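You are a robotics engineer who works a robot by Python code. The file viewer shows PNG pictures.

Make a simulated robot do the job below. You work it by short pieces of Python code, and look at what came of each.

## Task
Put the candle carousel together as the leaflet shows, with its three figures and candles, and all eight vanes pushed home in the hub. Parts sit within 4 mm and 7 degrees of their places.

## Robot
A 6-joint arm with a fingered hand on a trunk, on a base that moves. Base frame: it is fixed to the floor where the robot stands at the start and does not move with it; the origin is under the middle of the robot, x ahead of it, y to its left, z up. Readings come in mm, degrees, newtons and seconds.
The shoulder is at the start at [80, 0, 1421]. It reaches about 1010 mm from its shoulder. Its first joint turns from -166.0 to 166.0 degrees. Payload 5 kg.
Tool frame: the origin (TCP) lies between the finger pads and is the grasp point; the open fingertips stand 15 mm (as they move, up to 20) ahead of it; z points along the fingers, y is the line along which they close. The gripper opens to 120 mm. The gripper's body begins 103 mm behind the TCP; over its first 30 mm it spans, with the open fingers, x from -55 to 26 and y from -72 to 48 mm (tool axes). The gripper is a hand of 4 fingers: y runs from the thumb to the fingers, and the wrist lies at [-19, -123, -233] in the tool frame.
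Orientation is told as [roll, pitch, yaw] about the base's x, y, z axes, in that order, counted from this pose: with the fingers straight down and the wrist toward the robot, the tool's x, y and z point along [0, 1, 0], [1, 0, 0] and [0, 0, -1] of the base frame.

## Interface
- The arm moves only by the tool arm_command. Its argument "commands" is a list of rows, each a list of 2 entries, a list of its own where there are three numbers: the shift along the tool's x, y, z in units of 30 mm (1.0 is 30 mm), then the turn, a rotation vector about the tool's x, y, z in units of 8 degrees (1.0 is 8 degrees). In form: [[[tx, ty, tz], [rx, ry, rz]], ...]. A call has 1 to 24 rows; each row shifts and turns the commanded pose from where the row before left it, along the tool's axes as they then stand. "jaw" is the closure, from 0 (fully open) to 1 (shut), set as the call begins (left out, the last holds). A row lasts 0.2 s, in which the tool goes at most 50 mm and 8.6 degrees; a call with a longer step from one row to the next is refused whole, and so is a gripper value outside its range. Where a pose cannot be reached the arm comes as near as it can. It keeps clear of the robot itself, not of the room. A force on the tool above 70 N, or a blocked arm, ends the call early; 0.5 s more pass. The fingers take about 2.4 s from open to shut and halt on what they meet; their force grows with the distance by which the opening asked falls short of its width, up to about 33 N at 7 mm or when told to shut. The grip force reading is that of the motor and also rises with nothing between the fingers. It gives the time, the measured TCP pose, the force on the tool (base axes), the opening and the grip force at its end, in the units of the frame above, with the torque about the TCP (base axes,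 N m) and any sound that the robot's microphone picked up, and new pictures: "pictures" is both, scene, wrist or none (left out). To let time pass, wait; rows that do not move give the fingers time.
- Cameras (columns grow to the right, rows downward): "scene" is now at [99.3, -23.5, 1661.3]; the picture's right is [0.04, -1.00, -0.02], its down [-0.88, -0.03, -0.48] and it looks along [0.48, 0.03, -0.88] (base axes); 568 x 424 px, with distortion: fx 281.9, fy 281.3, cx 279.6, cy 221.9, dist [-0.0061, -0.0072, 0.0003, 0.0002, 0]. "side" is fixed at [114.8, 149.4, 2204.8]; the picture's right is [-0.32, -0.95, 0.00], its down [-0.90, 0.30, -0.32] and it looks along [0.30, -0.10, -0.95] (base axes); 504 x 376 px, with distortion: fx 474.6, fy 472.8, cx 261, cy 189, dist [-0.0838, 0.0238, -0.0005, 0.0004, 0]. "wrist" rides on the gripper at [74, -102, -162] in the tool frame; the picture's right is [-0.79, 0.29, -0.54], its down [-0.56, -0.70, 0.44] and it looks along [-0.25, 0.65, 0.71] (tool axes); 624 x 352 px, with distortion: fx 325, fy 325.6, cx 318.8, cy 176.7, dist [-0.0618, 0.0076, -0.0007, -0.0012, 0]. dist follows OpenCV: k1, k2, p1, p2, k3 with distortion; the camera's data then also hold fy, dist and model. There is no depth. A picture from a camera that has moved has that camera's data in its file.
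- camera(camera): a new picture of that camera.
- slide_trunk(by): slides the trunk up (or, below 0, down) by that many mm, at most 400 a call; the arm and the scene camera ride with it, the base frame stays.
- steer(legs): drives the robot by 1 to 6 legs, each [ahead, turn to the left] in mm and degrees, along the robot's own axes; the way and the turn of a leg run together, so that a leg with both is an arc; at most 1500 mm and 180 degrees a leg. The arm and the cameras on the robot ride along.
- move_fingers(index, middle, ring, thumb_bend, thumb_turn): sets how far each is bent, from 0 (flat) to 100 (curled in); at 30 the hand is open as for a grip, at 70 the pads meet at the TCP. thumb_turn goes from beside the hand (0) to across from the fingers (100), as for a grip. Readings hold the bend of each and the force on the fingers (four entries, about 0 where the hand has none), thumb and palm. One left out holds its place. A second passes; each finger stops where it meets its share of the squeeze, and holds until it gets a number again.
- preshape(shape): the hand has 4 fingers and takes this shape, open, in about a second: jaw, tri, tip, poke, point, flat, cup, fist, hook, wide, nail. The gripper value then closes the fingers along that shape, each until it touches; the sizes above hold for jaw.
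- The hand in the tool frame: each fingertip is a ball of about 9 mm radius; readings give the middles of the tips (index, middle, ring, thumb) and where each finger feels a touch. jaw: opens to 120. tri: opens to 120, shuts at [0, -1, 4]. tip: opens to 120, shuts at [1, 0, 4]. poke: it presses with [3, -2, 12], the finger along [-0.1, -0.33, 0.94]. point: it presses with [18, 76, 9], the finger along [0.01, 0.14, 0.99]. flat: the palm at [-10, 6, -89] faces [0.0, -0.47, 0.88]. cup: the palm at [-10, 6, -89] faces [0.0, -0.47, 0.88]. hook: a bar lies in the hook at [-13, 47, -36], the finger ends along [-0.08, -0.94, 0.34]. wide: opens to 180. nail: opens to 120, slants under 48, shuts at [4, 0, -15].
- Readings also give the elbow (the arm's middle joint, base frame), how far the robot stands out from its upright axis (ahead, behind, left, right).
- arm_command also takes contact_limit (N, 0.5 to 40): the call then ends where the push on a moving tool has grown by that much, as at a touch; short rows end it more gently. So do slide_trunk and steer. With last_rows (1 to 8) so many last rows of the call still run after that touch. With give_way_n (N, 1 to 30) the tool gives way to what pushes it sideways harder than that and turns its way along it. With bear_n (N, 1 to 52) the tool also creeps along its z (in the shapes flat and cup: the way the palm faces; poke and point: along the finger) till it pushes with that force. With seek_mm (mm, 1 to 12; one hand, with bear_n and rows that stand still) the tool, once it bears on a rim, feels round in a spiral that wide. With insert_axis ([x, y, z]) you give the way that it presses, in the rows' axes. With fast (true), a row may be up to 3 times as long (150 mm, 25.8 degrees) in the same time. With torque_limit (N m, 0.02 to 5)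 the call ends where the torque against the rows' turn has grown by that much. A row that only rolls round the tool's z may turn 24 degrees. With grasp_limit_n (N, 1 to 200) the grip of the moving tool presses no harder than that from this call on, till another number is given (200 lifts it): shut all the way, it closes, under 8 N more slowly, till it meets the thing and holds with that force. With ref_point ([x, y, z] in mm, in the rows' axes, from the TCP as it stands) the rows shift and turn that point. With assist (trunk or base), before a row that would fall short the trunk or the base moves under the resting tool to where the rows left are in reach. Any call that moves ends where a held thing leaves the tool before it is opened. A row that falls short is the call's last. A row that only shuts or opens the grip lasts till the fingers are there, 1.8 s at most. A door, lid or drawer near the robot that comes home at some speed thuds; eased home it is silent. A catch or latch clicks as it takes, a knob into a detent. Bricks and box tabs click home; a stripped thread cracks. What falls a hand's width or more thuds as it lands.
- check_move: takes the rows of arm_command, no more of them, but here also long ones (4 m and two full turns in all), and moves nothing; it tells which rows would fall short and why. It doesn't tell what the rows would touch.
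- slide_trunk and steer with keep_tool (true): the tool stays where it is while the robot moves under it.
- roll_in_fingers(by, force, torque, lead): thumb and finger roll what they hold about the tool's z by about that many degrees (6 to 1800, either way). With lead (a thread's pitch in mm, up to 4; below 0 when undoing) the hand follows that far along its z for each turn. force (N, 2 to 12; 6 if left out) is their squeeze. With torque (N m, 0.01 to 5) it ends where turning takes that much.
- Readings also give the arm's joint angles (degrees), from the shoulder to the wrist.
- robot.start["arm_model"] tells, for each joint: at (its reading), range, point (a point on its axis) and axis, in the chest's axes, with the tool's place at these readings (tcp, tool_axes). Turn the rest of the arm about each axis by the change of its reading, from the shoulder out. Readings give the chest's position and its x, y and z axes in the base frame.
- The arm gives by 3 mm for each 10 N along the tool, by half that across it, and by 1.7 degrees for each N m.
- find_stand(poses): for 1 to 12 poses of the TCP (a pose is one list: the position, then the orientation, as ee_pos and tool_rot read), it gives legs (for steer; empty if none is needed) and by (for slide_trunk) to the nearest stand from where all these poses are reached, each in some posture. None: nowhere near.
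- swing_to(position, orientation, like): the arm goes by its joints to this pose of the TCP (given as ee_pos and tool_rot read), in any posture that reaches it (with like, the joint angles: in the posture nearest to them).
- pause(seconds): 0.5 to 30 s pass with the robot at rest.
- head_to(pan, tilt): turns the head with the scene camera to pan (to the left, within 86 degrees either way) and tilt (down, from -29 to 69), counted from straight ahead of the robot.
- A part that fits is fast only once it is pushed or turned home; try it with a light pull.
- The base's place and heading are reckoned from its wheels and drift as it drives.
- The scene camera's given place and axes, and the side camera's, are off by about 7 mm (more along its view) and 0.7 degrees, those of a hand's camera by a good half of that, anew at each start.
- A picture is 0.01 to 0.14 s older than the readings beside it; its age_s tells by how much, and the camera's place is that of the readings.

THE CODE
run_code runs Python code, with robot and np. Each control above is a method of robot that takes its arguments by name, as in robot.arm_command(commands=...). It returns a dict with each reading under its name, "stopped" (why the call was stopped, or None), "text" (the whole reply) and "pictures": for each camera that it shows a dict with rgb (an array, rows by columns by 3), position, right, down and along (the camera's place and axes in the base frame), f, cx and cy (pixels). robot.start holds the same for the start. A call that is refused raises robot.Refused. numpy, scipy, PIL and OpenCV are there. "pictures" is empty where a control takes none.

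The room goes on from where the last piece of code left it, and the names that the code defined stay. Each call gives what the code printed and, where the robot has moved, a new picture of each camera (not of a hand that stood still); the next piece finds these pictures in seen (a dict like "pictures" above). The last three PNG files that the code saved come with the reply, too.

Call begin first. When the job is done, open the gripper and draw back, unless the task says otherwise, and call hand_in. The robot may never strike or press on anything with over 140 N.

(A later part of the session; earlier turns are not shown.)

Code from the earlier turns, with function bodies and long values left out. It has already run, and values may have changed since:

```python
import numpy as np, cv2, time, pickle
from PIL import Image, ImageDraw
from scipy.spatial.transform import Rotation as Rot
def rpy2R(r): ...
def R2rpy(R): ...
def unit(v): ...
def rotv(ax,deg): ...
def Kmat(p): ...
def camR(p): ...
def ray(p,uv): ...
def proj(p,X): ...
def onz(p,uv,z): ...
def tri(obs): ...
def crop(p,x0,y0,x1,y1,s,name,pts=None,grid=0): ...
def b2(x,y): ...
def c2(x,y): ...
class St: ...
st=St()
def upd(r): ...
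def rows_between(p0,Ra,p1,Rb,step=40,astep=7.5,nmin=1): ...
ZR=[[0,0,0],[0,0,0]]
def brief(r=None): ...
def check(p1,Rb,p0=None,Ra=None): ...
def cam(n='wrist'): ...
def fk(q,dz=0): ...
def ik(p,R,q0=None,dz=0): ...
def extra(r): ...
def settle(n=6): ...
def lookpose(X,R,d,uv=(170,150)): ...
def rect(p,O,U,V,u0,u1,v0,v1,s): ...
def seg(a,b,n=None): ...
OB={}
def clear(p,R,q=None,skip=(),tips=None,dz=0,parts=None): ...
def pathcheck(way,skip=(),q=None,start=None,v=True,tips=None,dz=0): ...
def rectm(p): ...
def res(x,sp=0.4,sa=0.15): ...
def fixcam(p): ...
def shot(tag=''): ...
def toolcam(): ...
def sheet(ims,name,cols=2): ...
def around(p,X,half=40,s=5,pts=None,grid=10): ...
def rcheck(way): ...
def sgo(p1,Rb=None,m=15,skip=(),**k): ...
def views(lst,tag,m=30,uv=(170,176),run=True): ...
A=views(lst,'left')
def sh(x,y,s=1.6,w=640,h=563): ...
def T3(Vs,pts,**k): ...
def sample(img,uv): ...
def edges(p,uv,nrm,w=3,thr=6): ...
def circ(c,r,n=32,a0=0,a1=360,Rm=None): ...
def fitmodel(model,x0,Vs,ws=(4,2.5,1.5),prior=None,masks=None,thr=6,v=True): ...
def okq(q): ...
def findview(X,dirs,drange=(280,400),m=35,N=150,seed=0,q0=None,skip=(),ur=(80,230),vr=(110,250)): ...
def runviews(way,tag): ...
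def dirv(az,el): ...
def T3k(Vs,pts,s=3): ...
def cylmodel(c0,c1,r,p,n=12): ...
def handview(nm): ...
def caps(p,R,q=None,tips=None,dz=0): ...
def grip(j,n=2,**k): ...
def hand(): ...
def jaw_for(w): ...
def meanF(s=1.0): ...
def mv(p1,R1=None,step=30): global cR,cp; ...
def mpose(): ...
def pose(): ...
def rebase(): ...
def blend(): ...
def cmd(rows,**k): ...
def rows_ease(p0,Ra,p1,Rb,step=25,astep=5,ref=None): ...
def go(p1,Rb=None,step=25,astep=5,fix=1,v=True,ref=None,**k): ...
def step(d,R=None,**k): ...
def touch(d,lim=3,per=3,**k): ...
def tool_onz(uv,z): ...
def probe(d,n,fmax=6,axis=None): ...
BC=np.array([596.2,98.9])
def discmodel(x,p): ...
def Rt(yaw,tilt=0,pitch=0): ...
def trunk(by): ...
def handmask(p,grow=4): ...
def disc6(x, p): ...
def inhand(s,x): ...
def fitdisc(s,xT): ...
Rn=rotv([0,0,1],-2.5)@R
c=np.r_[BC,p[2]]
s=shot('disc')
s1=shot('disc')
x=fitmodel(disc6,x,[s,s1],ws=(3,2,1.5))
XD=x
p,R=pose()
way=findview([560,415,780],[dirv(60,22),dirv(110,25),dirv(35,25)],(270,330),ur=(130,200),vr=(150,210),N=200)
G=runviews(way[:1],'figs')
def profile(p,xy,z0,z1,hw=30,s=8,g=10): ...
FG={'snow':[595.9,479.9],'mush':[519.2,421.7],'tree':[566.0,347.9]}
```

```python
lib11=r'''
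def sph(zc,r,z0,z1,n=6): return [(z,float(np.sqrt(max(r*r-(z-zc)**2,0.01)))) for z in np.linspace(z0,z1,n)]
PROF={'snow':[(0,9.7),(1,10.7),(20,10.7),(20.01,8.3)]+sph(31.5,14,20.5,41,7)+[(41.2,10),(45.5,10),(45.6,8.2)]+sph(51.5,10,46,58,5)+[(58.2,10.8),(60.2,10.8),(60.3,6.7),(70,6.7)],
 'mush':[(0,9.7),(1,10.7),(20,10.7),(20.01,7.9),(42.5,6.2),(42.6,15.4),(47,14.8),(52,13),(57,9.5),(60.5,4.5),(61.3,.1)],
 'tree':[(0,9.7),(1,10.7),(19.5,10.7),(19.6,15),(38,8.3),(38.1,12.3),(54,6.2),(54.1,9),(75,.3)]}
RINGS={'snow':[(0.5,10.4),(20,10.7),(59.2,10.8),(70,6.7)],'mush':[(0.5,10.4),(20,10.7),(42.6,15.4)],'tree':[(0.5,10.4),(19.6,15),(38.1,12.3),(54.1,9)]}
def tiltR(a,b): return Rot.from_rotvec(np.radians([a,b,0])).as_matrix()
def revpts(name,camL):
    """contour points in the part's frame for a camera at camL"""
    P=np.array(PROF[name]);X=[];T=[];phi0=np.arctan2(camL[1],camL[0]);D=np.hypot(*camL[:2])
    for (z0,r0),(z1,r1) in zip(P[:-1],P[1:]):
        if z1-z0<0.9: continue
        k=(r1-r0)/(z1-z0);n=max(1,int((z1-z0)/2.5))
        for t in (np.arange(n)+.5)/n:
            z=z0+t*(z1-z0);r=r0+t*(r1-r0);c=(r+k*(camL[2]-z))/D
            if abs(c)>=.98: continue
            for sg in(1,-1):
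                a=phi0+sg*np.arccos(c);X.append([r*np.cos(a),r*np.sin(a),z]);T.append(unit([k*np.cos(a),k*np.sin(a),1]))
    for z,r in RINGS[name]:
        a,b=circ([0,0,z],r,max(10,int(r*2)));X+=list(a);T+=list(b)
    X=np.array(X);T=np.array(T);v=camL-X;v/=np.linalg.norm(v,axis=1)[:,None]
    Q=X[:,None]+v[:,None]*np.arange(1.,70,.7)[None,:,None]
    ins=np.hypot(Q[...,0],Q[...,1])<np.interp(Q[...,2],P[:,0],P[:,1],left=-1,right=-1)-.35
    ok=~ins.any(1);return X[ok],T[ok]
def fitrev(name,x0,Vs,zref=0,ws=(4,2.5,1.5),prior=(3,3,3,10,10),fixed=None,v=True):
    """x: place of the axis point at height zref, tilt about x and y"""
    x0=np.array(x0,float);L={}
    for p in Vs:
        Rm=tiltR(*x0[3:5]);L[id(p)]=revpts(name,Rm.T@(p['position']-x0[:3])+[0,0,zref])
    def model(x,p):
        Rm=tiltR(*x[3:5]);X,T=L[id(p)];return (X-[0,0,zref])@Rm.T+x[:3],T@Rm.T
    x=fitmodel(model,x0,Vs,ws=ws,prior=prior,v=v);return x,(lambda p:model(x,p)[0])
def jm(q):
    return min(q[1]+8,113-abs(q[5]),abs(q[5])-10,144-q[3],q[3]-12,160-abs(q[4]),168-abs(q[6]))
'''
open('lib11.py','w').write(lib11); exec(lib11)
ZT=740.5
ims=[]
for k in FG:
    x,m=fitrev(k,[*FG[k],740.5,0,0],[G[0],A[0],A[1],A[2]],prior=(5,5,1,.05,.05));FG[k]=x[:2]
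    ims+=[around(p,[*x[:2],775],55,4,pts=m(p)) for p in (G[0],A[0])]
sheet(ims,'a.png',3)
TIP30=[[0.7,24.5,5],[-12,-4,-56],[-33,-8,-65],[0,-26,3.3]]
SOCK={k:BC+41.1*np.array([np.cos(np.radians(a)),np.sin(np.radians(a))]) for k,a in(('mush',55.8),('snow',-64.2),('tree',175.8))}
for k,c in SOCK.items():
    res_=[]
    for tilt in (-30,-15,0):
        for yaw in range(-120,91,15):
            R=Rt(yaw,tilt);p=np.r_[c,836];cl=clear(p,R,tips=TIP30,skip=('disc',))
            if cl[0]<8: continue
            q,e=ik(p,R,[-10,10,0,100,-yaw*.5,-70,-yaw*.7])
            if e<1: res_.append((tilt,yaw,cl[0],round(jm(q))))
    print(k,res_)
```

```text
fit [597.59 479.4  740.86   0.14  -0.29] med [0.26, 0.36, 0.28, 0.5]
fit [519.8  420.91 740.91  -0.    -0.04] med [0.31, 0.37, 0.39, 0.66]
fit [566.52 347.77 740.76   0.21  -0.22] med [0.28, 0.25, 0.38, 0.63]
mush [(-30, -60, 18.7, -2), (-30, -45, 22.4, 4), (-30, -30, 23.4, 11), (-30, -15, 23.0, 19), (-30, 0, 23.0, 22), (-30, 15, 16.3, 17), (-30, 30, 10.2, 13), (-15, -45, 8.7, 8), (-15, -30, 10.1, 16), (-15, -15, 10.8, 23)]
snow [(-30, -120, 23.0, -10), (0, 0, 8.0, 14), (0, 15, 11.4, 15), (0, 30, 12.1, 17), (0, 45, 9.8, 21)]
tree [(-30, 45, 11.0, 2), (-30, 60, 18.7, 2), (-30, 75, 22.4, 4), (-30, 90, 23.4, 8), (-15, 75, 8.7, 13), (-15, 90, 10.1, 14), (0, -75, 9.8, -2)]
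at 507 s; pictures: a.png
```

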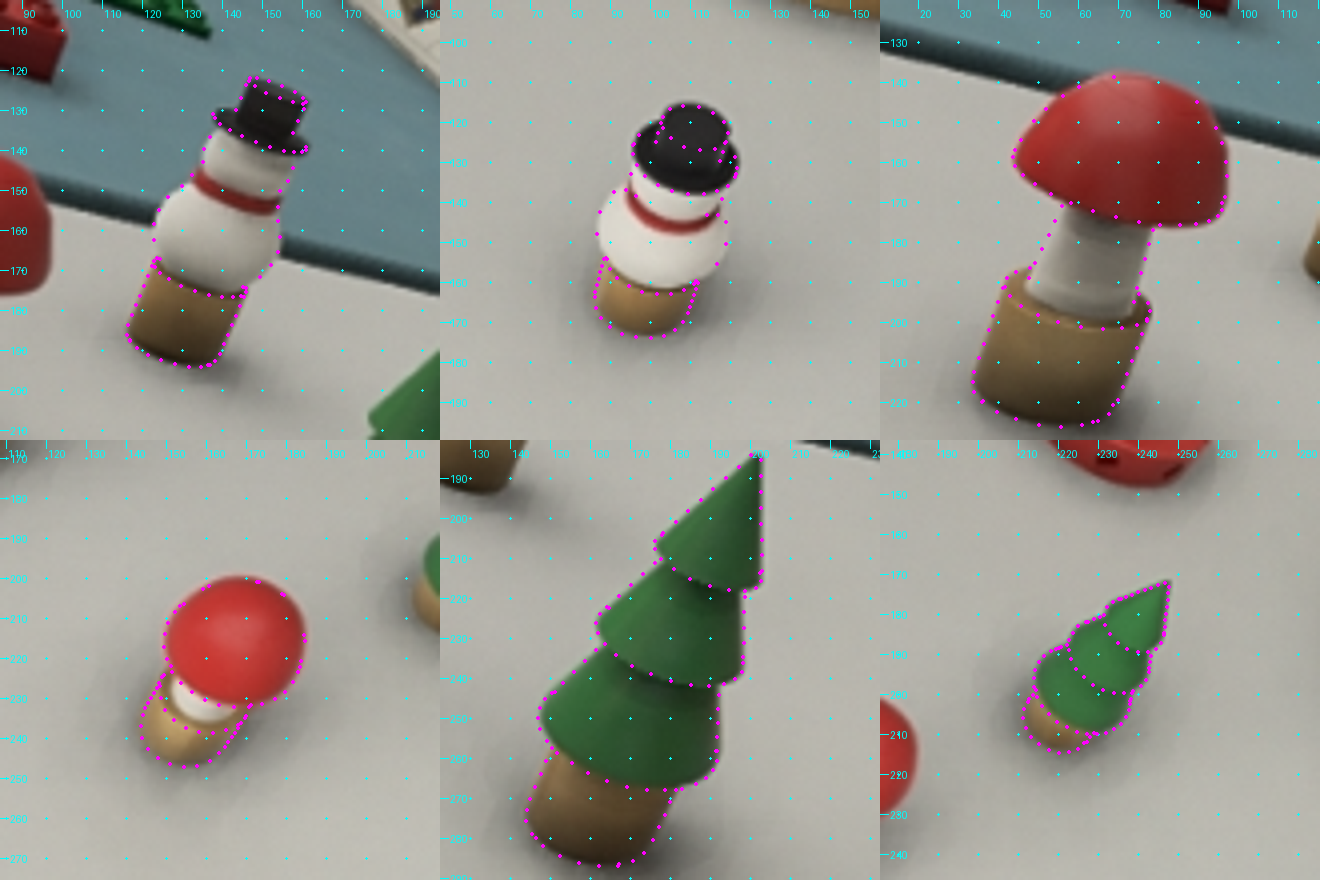

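```python
lib12=r'''
RP=Rot.align_vectors([unit([1.2,36,1.8])],[[0,1,0]])[0].as_matrix()
PIN=np.array([0.7,-0.8,4.3])
def Rp(yaw,tilt=0,pitch=0): return Rt(yaw,tilt,pitch)@RP.T
def revob(name,c):
    P=np.array(PROF[name]);return np.vstack([circ([c[0],c[1],c[2]+z],np.interp(z,P[:,0],P[:,1]),8)[0] for z in np.r_[np.arange(0,P[-1,0],6),P[-1,0]]])
def near(name,c,zp,R,w,hover=45,m=6,skip=()):
    """bring the open pinch round an upright part whose foot centre is c"""
    c=np.array(c,float);OB.pop(name,None)
    pg=c+[0,0,zp]-R@PIN
    o=pathcheck([(pg+[0,0,hover],R),(pg,R)],skip=skip);assert min(a[0][0] for a in o)>m and max(a[1] for a in o)<1
    sgo(pg+[0,0,hover],R,m=m,skip=skip);s=shot(name)
    x,mm=fitrev(name,[*c,0,0],[s],prior=(4,4,.15,.3,.3));print('hover err',x[:3]-c);assert np.linalg.norm(x[:3]-c)<3.5
    c[:2]=(c[:2]+x[:2])/2;pg=c+[0,0,zp]-R@PIN
    go(pg,R,step=8);s2=shot(name)
    x,m2=fitrev(name,[*c,0,0],[s2],prior=(4,4,.15,.3,.3))
    e=x[:3]+[0,0,zp]-(s2['tp']+s2['tR']@PIN);print('pinch err',e)
    sheet([around(s,c+[0,0,zp*.7],70,5,pts=mm(s)),around(s2,c+[0,0,zp*.7],70,5,pts=m2(s2))],'a.png')
    return c,e
def close(F,w=None,n=2):
    if w: grip(jaw_for(w))
    r=cmd([ZR],jaw=1.0,grasp_limit_n=F);hand()
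    for i in range(n): upd(robot.pause(seconds=1))
    hand()
def pinchpt(s): 
    t=s['tips'];return s['tp']+s['tR']@((t[0]+t[3])/2)
def held(name,zp,tilt=(0,0),s=None,fn='a.png',ws=(5,3,2,1.5),pz=1.5,half=70):
    s=s or shot(name)
    x,m=fitrev(name,[*pinchpt(s),*tilt],[s],zref=zp,prior=(.6,.6,pz,8,8),ws=ws)
    n=tiltR(*x[3:5])[:,2];foot=x[:3]-n*zp
    print('held: off',x[:3]-pinchpt(s),'tilt',x[3:],'foot',foot)
    around(s,(x[:3]+foot)/2,half,420/half,pts=m(s)).save(fn)
    return s,x,foot,s['tR'].T@(foot-s['tp']),s['tR'].T@n
'''
open('lib12.py','w').write(lib12); exec(lib12)
OB.pop('figs')
for k in FG: OB[k]=revob(k,[*FG[k],740.7])
p,R=pose();sgo(p+[-20,30,90],R,fix=0)
grip(jaw_for(48))
Rg=Rp(30,-30)
sgo([520,400,900],Rg,fix=0)
c,e=near('mush',[*FG['mush'],740.7],45,Rg,48)
```

```text
t 509.7 pos [586.2, 303.7, 908.0] rot [11.6, -40.2, 37.8] F [0.2, 0.0, -0.6] M [0.01, -0.05, -0.02] w 44.5 gf 0.1 stop: None
  w 47.5 gf 0.1 ff [0.0, 0.0, 0.0, 0.0, 0.0, 0.0] tips [[-0.3, 32.9, 5.1], [-11.0, -5.1, -55.6], [-32.5, -8.2, -66.1], [-0.1, -34.3, 3.5]] 
t 515.6 pos [521.0, 401.6, 900.5] rot [-30.1, -3.6, 29.7] F [-0.2, -0.5, 0.5] M [0.0, -0.01, 0.0] w 47.6 gf 0.1 stop: None
[519.51 422.52 834.81] [-29.99  -3.43  29.78] clear (46.4, 'f0', 'snow') ikerr 0.0 jump 6 [-59.19  20.02   0.    85.06 -42.88 -79.31  18.21]
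[519.51 422.52 789.81] [-29.99  -3.43  29.78] clear (27.5, 'f0', 'snow') ikerr 0.0 jump 4 [-59.14  19.47   0.    78.32 -44.06 -73.99  23.33]
t 518.8 pos [520.1, 423.7, 837.3] rot [-30.1, -3.6, 29.7] F [0.9, 0.3, -0.3] M [-0.02, -0.03, 0.0] w 47.6 gf 0.1 stop: None
fit [519.95 421.18 740.75   0.01  -0.51] med [0.18]
hover err [0.15 0.28 0.05]
t 522.6 pos [521.3, 423.3, 788.5] rot [-30.1, -3.5, 29.8] F [-0.6, 0.8, 0.2] M [0.01, 0.01, -0.03] w 47.6 gf 0.1 stop: None
fit [519.72 421.34 740.67  -0.21  -1.05] med [0.2]
pinch err [-1.94 -0.18  1.27]
at 523 s; pictures: scene, wrist, side, a.png
```

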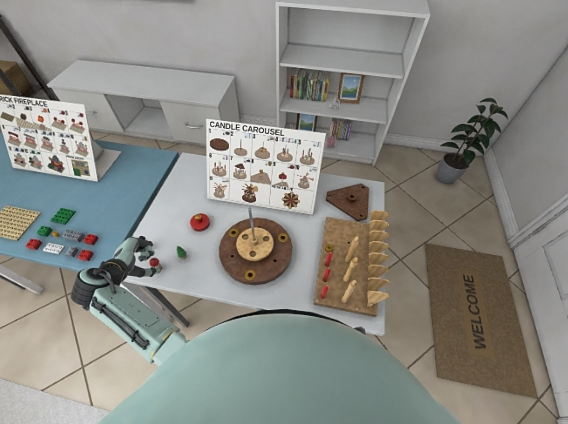

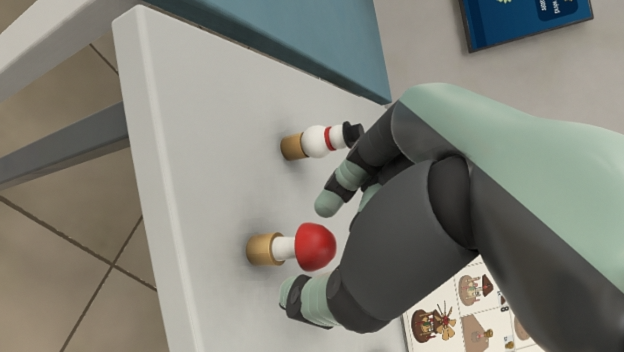

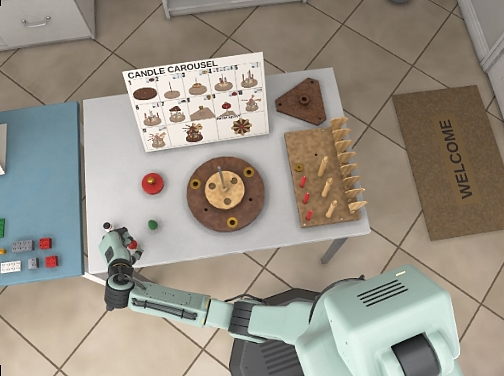

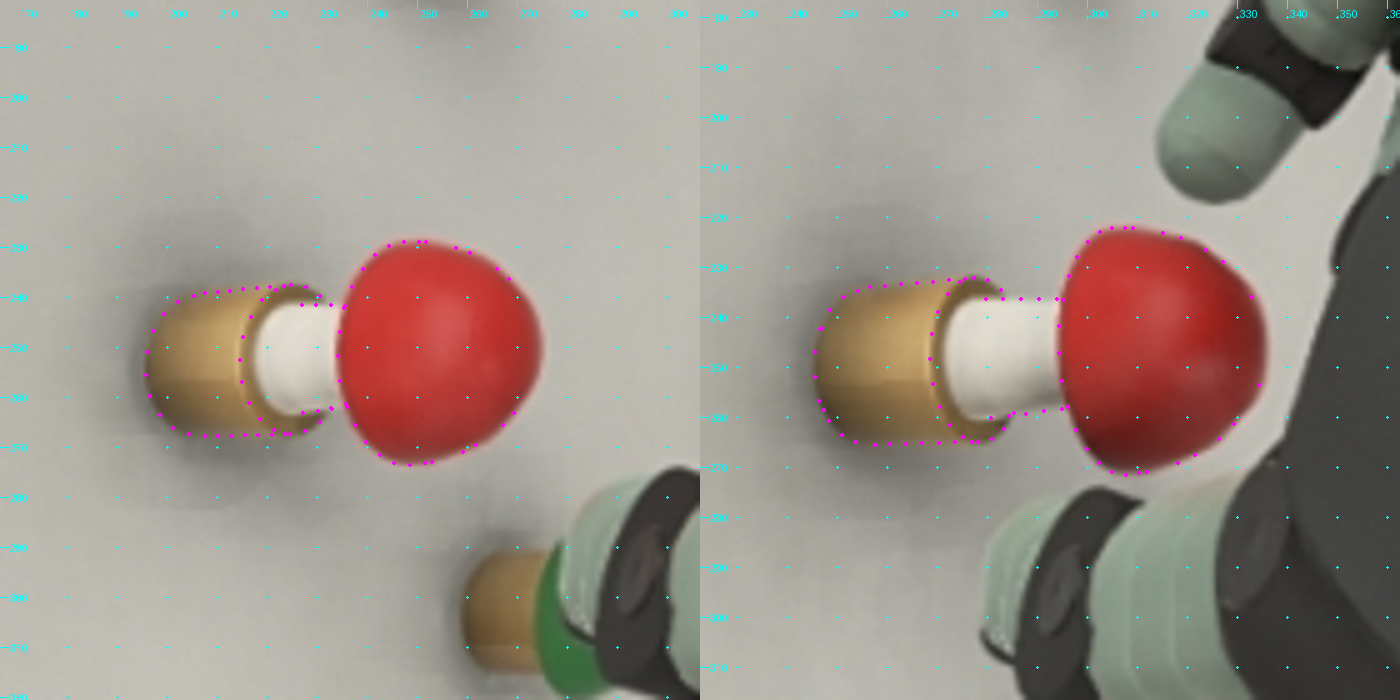

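```python
step(e*[.4,.4,0])
close(4,w=36)
s,x,foot,fT,nT=held('mush',45,fn='a.png')
step([0,0,12],step=3);hand()
s,x,foot,fT,nT=held('mush',45,tilt=x[3:],fn='b.png')
```

```text
t 523.5 pos [521.3, 423.3, 788.5] rot [-30.1, -3.5, 29.8] F [0.3, 0.3, 0.0] M [0.04, 0.01, 0.02] w 47.6 gf 0.0 stop: None
  w 36.1 gf 0.1 ff [0.0, 0.0, 0.0, 0.0, 0.0, 0.0] tips [[0.7, 26.9, 4.8], [-12.0, -4.8, -55.0], [-33.0, -8.1, -64.9], [0.3, -28.1, 2.9]] 
  w 25.3 gf 3.9 ff [3.9, 0.1, 0.0, 0.0, 3.8, 0.0] tips [[1.4, 22.5, 5.0], [-11.6, -5.1, -59.9], [-33.7, -8.3, -69.6], [-0.4, -22.5, 3.0]] [[1.6, 15.7, 5.3], None, None, [-0.1, -15.2, 4.5]]
  w 24.7 gf 3.7 ff [3.8, 0.1, 0.0, 0.0, 3.5, 0.0] tips [[1.4, 22.5, 5.0], [-11.3, -4.1, -65.6], [-33.8, -7.1, -73.6], [-0.4, -22.5, 3.0]] [[2.2, 14.9, 5.4], None, None, [0.0, -15.0, 5.4]]
fit [521.72 421.99 785.38  -1.72   1.92] med [0.22]
held: off [-0.59  0.04  0.35] tilt [-1.72  1.92] foot [520.21 420.64 740.42]
t 530.8 pos [521.1, 421.7, 801.7] rot [-30.1, -3.5, 29.8] F [0.4, 0.4, -0.5] M [0.02, 0.02, 0.0] w 24.2 gf 3.9 stop: None
  w 24.2 gf 3.9 ff [3.4, 0.0, 0.0, 0.0, 3.6, 0.1] tips [[1.4, 22.5, 5.0], [-11.3, -4.1, -65.6], [-33.8, -7.1, -73.6], [-0.4, -22.5, 3.0]] [[2.1, 14.9, 5.4], None, None, [-0.1, -15.1, 5.5]]
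fit [521.68 420.88 798.04  -2.01   1.98] med [0.15]
held: off [-0.93  0.19  0.37] tilt [-2.01  1.98] foot [520.12 419.3  753.1 ]
at 531 s; pictures: scene, wrist, side, a.png, b.png
```

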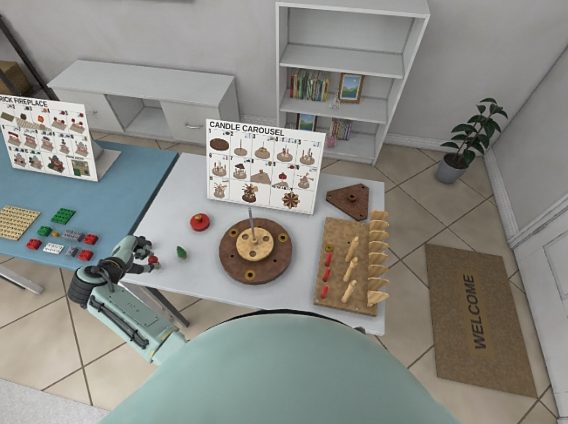

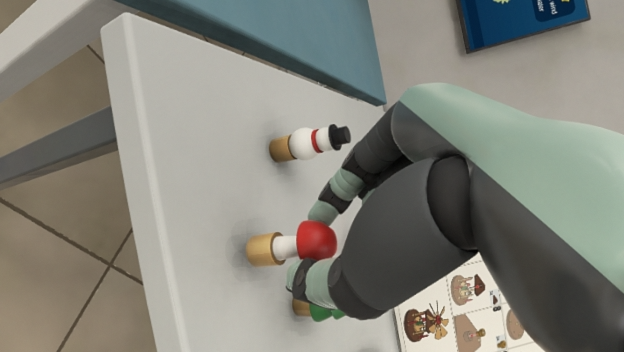

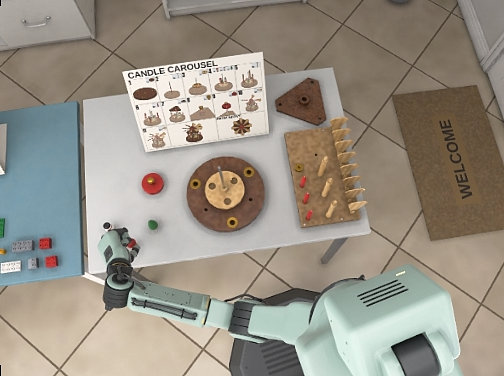

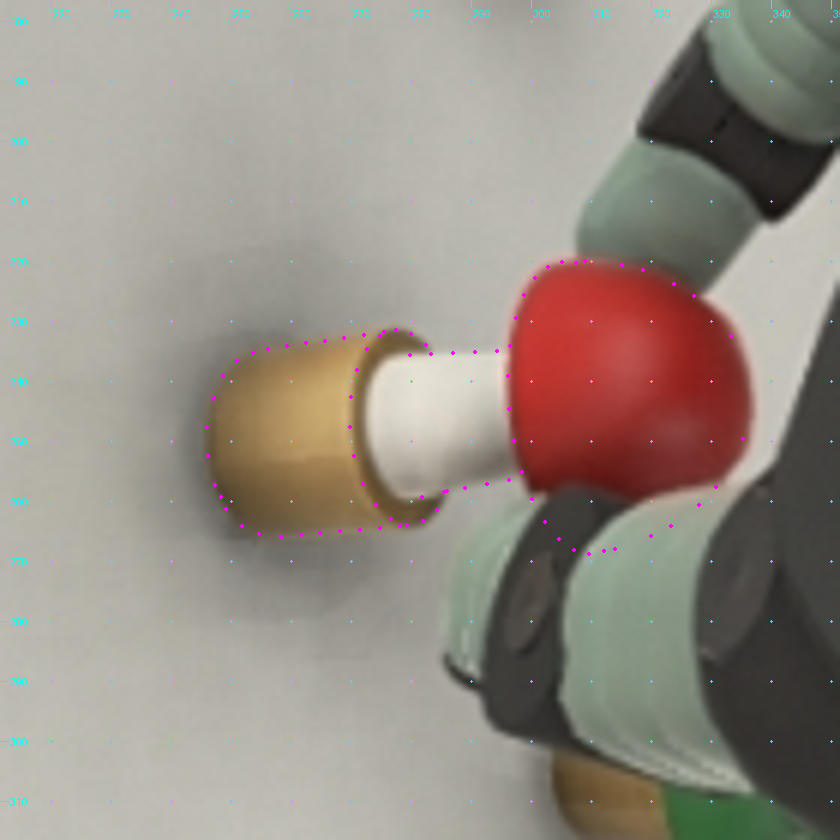

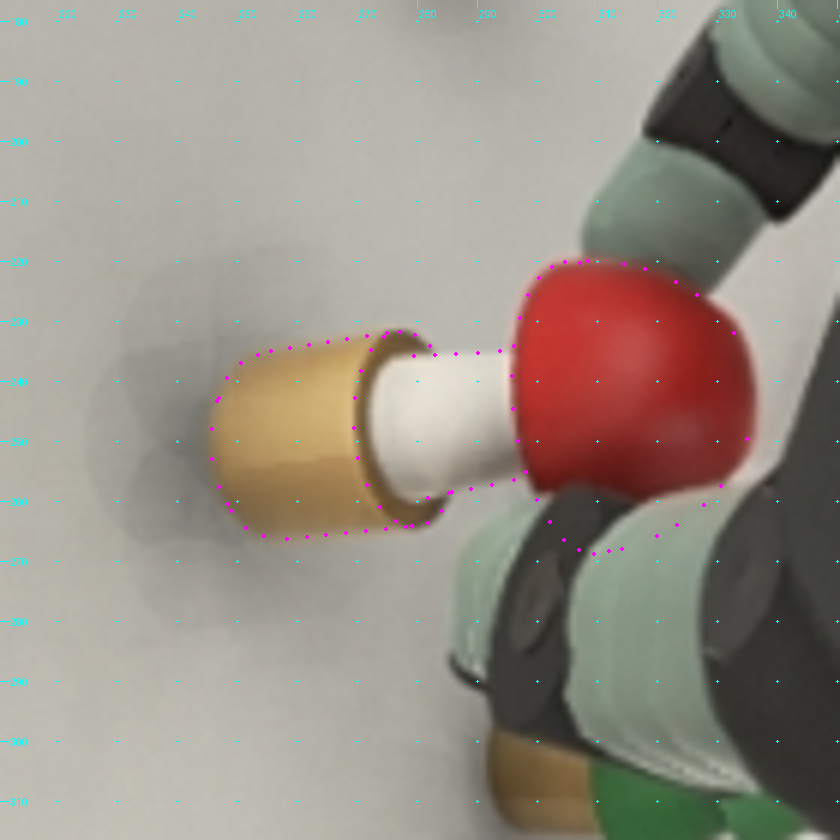

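```python
lib13=r'''
def upright(R,nT): return Rot.align_vectors([[0,0,1]],[R@nT])[0].as_matrix()@R
def relfit(name,zp,fn='a.png'):
    s=shot(name);n=s['tR']@st.nT
    s,x,foot,st.fT,st.nT=held(name,zp,tilt=(-np.degrees(np.arcsin(n[1])),np.degrees(np.arcsin(n[0]))),s=s,fn=fn);return s,foot
def socket(s,k):
    x=fitmodel(lambda x,p:disc6(np.r_[x[0],x[1],XD[2],0,0,x[2]],p),[*XD[:2],XD[5]],[s],ws=(4,2.5,1.5))
    a=np.radians(x[2]+{'mush':0,'tree':120,'snow':240}[k]);return np.r_[x[:2]+41.1*np.array([np.cos(a),np.sin(a)]),XD[2]-21.9],x
'''
open('lib13.py','w').write(lib13); exec(lib13)
st.fT,st.nT=fT,nT
step([0,0,90],step=12,fix=0)
Rq=upright(Rp(-10,-30),nT);T=np.r_[SOCK['mush'],796.3]
sgo(T+[0,60,50]-Rq@fT,Rq,step=15,astep=3,fix=0);hand()
sgo(T+[0,0,14]-Rq@fT,Rq,step=10)
s,foot=relfit('mush',45);h,x=socket(s,'mush');print(h,h-foot)
crop(s,120,120,380,352,4,'b.png',pts=proj(s,disc6(np.r_[x[0],x[1],XD[2],0,0,x[2]],s)[0]))
```

```text
t 534.5 pos [519.3, 423.9, 890.9] rot [-30.1, -3.5, 29.8] F [0.4, 0.2, 0.1] M [0.0, -0.02, 0.01] w 24.2 gf 3.6 stop: None
t 539.3 pos [621.6, 193.4, 894.0] rot [-29.4, -6.4, -10.3] F [0.1, -0.3, -0.9] M [-0.03, -0.03, 0.03] w 24.5 gf 3.8 stop: None
  w 24.5 gf 3.8 ff [3.4, 0.1, 0.1, 0.0, 3.4, 0.1] tips [[1.4, 22.5, 5.0], [-11.3, -4.1, -65.6], [-33.8, -7.1, -73.6], [2.1, -23.2, 4.2]] [[3.2, 14.5, 6.2], None, None, [0.9, -14.9, 5.0]]
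t 544.0 pos [618.3, 135.2, 857.9] rot [-29.4, -6.3, -10.4] F [-0.4, 0.2, -0.3] M [-0.01, -0.04, 0.0] w 24.5 gf 4.1 stop: None
fit [618.54 134.24 853.9    0.1    0.91] med [0.21]
held: off [0.16 0.46 1.  ] tilt [0.1  0.91] foot [617.83 134.32 808.9 ]
fit [596.11 100.29  56.63] med [0.38]
[618.72 134.62 796.35] [  0.88   0.3  -12.55]
at 544 s; pictures: scene, wrist, side, a.png, b.png
```

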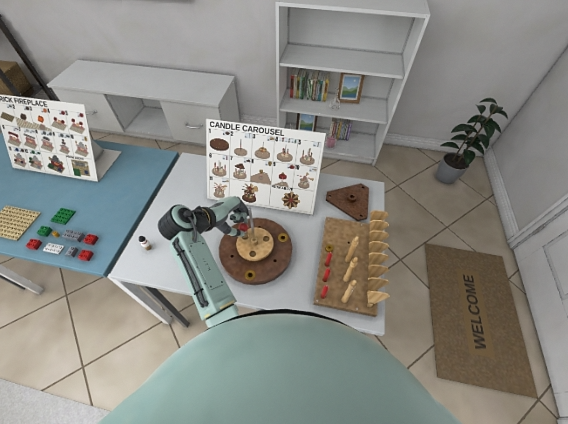

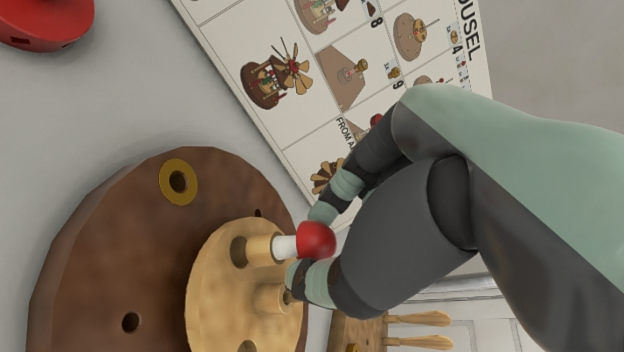

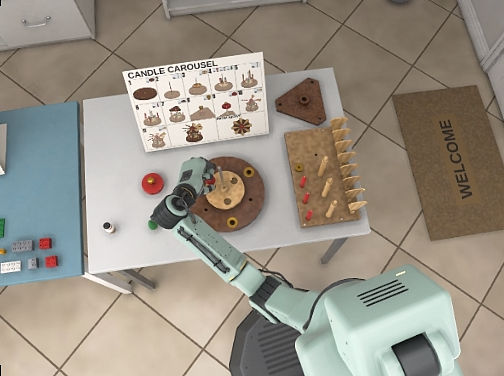

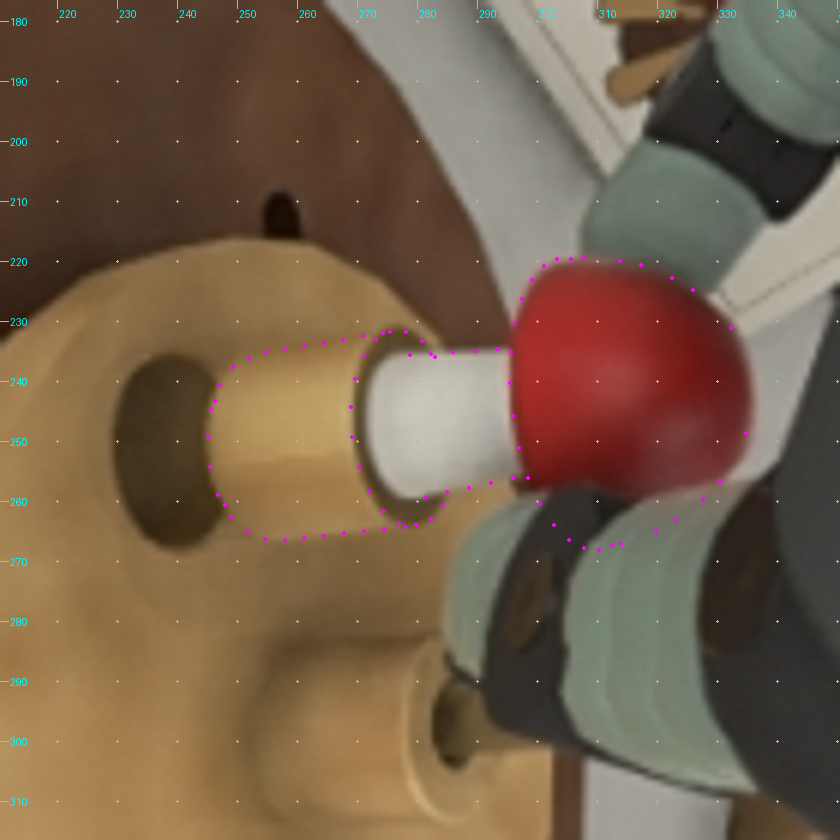

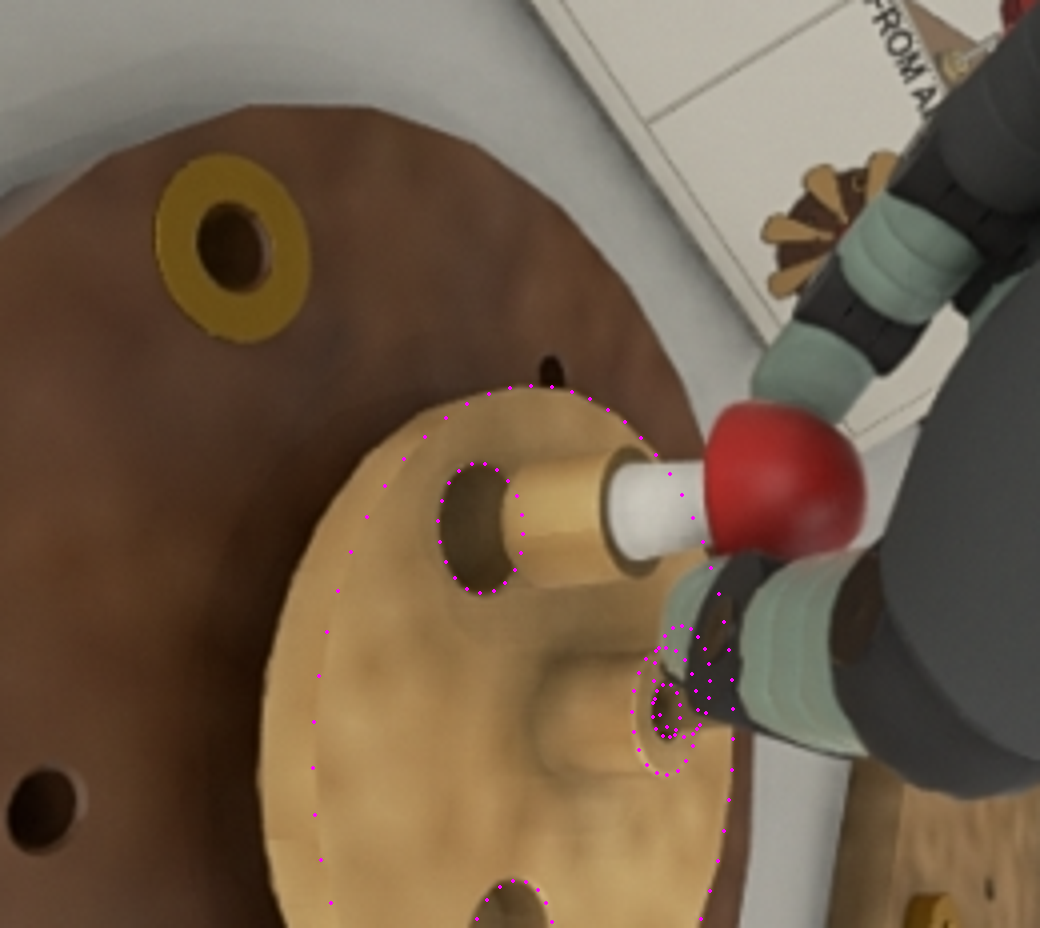

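```python
d=h-foot;step([d[0],d[1],-9],step=3)
s,foot=relfit('mush',45);h,x=socket(s,'mush');d=h-foot;print(h,d)
touch([d[0]*.4,d[1]*.4,-18],lim=1.8,per=1)
s,foot=relfit('mush',45,'b.png');hand()
```

```text
t 546.1 pos [620.7, 133.6, 848.5] rot [-29.4, -6.3, -10.4] F [0.8, 0.4, 0.1] M [0.0, 0.01, 0.01] w 24.5 gf 3.7 stop: None
fit [620.34 133.42 845.19   0.22   0.03] med [0.21]
held: off [-0.37  0.85  1.31] tilt [0.22 0.03] foot [620.32 133.59 800.19]
fit [596.95  99.3   56.98] med [0.37]
[619.35 133.76 796.35] [-0.97  0.17 -3.85]
   >> stopped in row 18: the force on the tool changed by as much as was asked; the commanded pose now lies on the row's line, as far along as the tool got
t 550.3 pos [620.1, 134.1, 832.6] rot [-29.4, -6.3, -10.4] F [-0.2, -0.7, -0.6] M [0.02, 0.02, 0.0] w 24.5 gf 3.4 stop: stopped in row 18: the force on the tool changed by as much as was asked; the commanded pose now lies on the row's line, as far along as the tool got
   moved [ -0.24  -0.08 -16.71] meanF [-0.2  -0.07  0.45]
fit [619.78 134.12 829.72  -1.9    0.82] med [0.18]
held: off [-0.12  0.7   1.26] tilt [-1.9   0.82] foot [619.13 132.62 784.75]
  w 24.5 gf 4.2 ff [3.5, 0.1, 0.0, 0.1, 3.7, 0.1] tips [[1.4, 22.5, 5.0], [-11.3, -4.1, -65.6], [-33.8, -7.1, -73.6], [1.2, -23.7, 3.9]] [[2.3, 14.2, 5.9], None, None, [0.0, -14.8, 5.0]]
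at 551 s; pictures: scene, wrist, side, a.png, b.png
```

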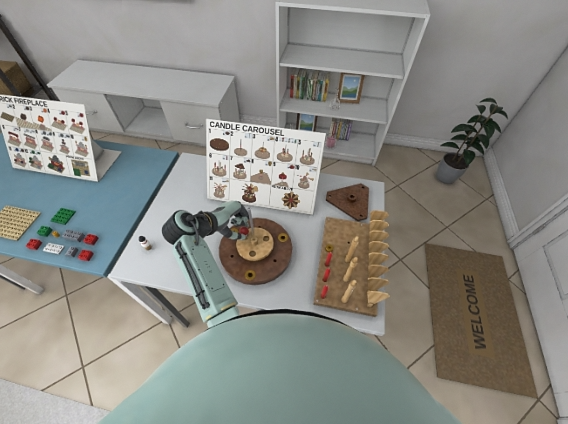

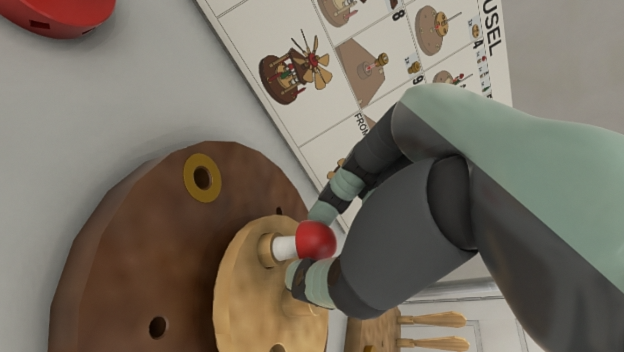

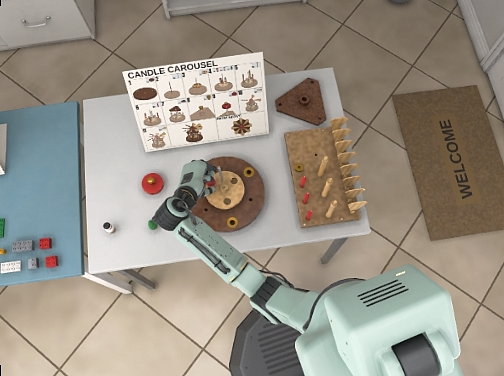

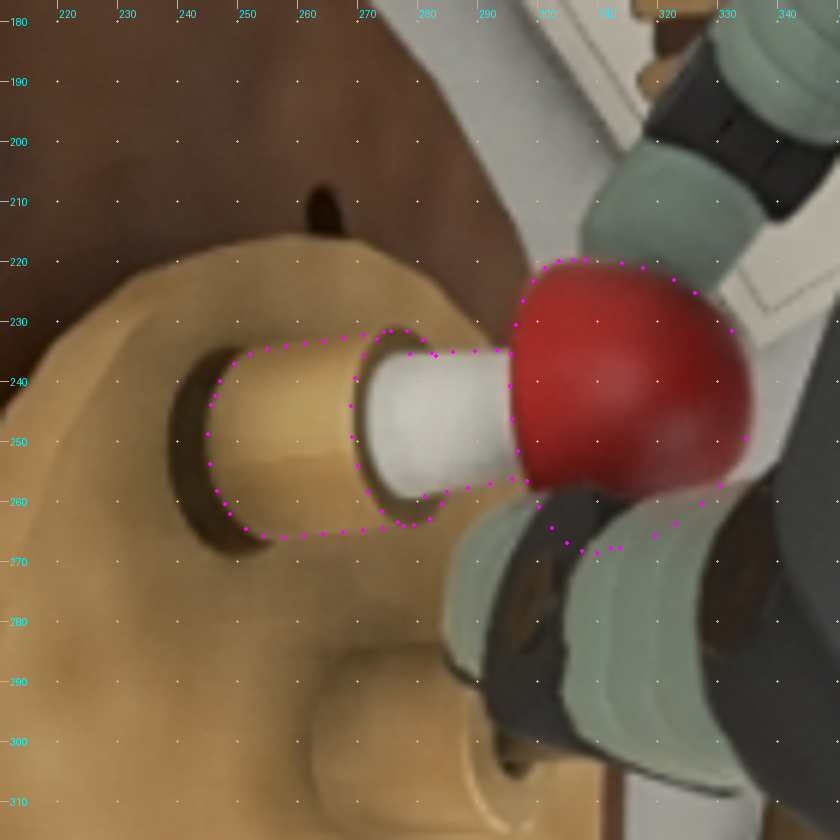

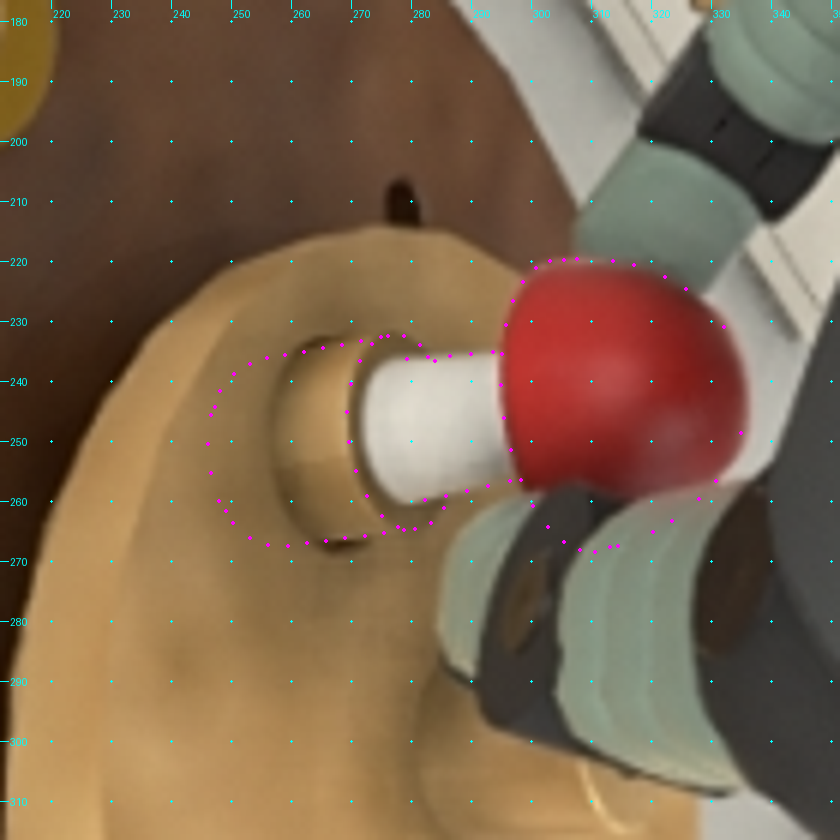

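```python
step([0,0,0.5])
grip(jaw_for(48),n=3)
p,R=pose();go(p+[0,0,25]-R[:,2]*15,step=6,fix=0)
s=shot('mush');x,m=fitrev('mush',[619.3,133.3,785.5,0,0],[s],prior=(2,2,2,5,5));around(s,x[:3]+[0,0,30],70,6,pts=m(s)).save('b.png')
OB['mush']=revob('mush',[619.3,133.3,785.5])
p,R=pose();sgo(p+[0,60,50],R,m=5,fix=0)
grip(jaw_for(42))
Rg=Rp(10,8)
sgo([590,400,900],Rg,fix=0)
c,e=near('snow',[*FG['snow'],740.7],46.5,Rg,42)
```

```text
t 552.4 pos [619.5, 134.2, 834.0] rot [-29.4, -6.4, -10.4] F [-0.3, 1.0, 1.0] M [-0.01, 0.0, 0.0] w 24.5 gf 3.7 stop: None
  w 45.7 gf 0.0 ff [0.1, 0.1, 0.1, 0.0, 0.0, 0.1] tips [[-0.1, 32.7, 5.4], [-10.9, -4.4, -55.5], [-32.9, -8.1, -65.2], [-0.4, -34.1, 3.7]] 
t 557.9 pos [619.3, 142.9, 870.5] rot [-29.4, -6.3, -10.4] F [-0.5, 0.0, -0.1] M [-0.01, 0.01, -0.01] w 45.7 gf 0.1 stop: None
fit [622.04 127.07 785.22  -5.43  -2.53] med [0.42]
t 561.0 pos [620.9, 201.2, 921.2] rot [-29.4, -6.3, -10.4] F [0.0, -0.1, -0.2] M [0.01, 0.02, 0.04] w 45.7 gf 0.0 stop: None
  w 42.4 gf 0.1 ff [0.0, 0.0, 0.0, 0.1, 0.0, 0.0] tips [[0.7, 29.7, 4.9], [-10.9, -4.4, -55.5], [-33.4, -7.9, -64.9], [0.0, -31.1, 3.7]] 
t 566.2 pos [590.8, 401.3, 899.3] rot [8.1, -2.2, 7.7] F [1.0, 0.4, 0.2] M [-0.01, 0.0, -0.03] w 42.6 gf 0.0 stop: None
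[598.37 478.2  836.39] [ 8.05 -2.57  7.71] clear (81.3, 'th', 'table') ikerr 0.0 jump 6 [-46.78  27.43   0.    76.89 -20.1  -68.61  42.85]
[598.37 478.2  791.39] [ 8.05 -2.57  7.71] clear (36.3, 'th', 'table') ikerr 0.0 jump 4 [-46.75  26.95   0.    70.12 -21.26 -61.81  45.63]
t 570.6 pos [599.6, 478.9, 835.1] rot [8.1, -2.2, 7.7] F [0.2, -0.6, -0.6] M [-0.05, 0.02, 0.02] w 42.6 gf 0.1 stop: None
fit [597.32 478.51 740.73  -0.18   0.21] med [0.24]
hover err [-0.27 -0.89  0.03]
t 574.4 pos [599.2, 479.2, 792.0] rot [8.1, -2.2, 7.7] F [0.2, -0.6, -0.6] M [-0.01, -0.01, 0.02] w 42.6 gf 0.0 stop: None
fit [597.89 479.18 740.81   0.19  -0.24] med [0.33]
pinch err [-1.13 -1.67  0.03]
at 574 s; pictures: scene, wrist, side, b.png, a.png
```

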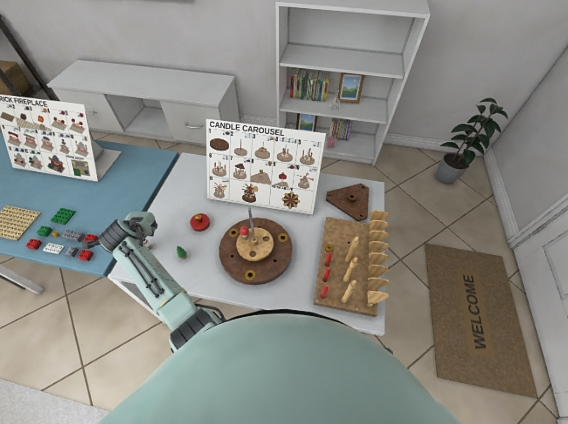

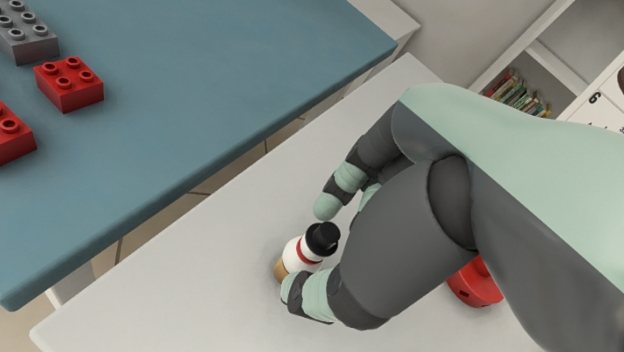

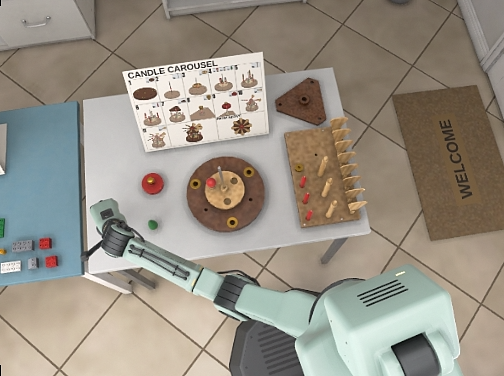

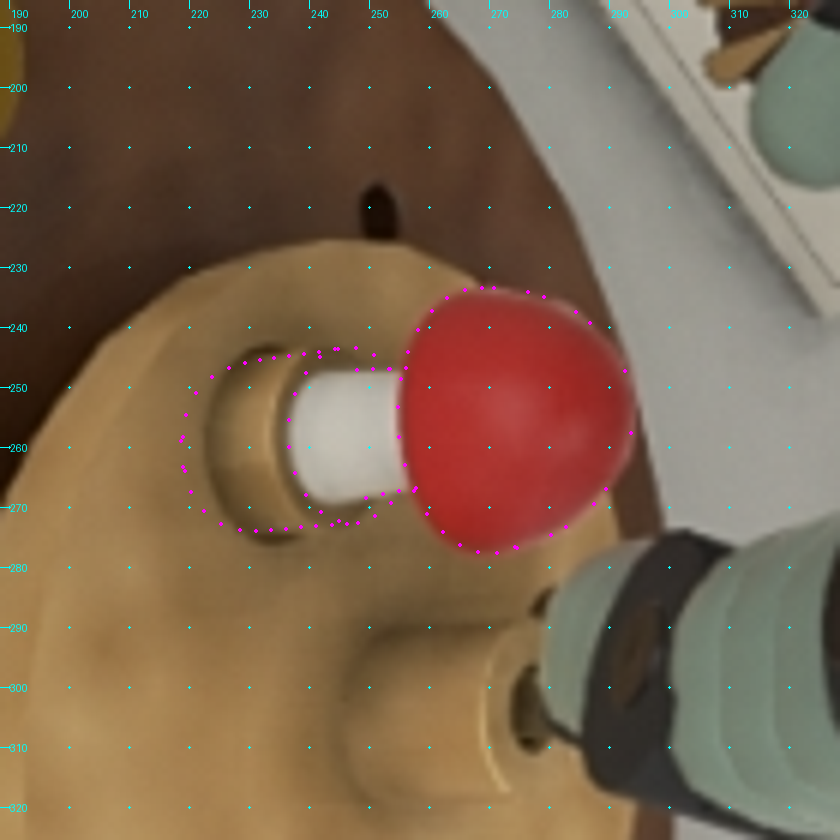

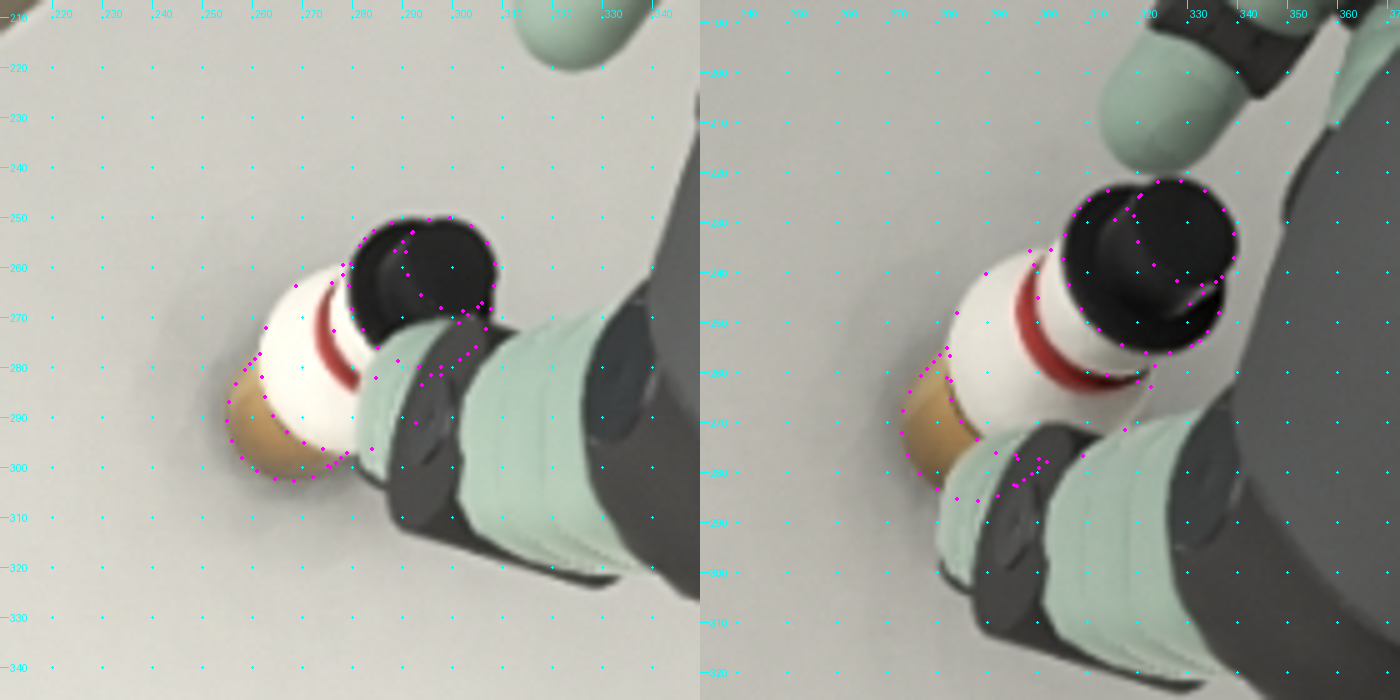

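```python
step(e*[.75,.75,0])
close(4,w=27)
s,x,foot,fT,nT=held('snow',46.5,fn='a.png')
step([0,0,12],step=3);hand()
s,x,foot,fT,nT=held('snow',46.5,tilt=x[3:],fn='b.png')
```

```text
t 575.6 pos [598.0, 477.6, 791.9] rot [8.1, -2.2, 7.7] F [-1.6, -0.6, 0.2] M [0.0, -0.02, 0.02] w 42.6 gf 0.0 stop: None
  w 26.7 gf 0.1 ff [0.0, 0.0, 0.0, 0.0, 0.1, 0.1] tips [[1.1, 21.8, 5.3], [-10.9, -4.4, -55.5], [-32.8, -8.2, -65.8], [0.2, -23.2, 3.8]] 
  w 19.2 gf 4.1 ff [4.5, 0.0, 0.1, 0.1, 4.4, 0.0] tips [[1.2, 17.7, 4.5], [-11.3, -4.9, -61.0], [-32.9, -8.1, -71.0], [-0.5, -21.0, 3.2]] [[0.8, 11.0, 5.8], None, None, [0.3, -12.5, 5.2]]
  w 18.8 gf 4.5 ff [4.4, 0.1, 0.1, 0.0, 4.5, 0.0] tips [[1.2, 17.7, 4.5], [-11.4, -4.0, -63.8], [-33.1, -7.4, -74.8], [-0.1, -20.5, 3.3]] [[1.0, 10.3, 5.9], None, None, [0.2, -13.0, 5.5]]
fit [596.45 478.6  788.35  -0.12  -0.63] med [0.23]
held: off [-0.98  0.27  0.47] tilt [-0.12 -0.63] foot [596.96 478.5  741.85]
t 582.9 pos [598.5, 478.0, 803.4] rot [8.1, -2.2, 7.7] F [0.8, 0.2, -1.2] M [-0.04, -0.02, -0.02] w 18.7 gf 4.0 stop: None
  w 18.7 gf 4.0 ff [4.2, 0.1, 0.0, 0.0, 4.3, 0.1] tips [[1.2, 17.7, 4.5], [-11.4, -4.0, -63.8], [-33.1, -7.4, -74.8], [-0.1, -20.5, 3.3]] [[1.5, 10.2, 6.2], None, None, [0.1, -13.1, 4.5]]
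fit [596.93 478.38 799.51   0.18  -0.98] med [0.28]
held: off [-0.76  0.24 -0.  ] tilt [ 0.18 -0.98] foot [597.73 478.53 753.02]
at 583 s; pictures: scene, wrist, side, a.png, b.png
```

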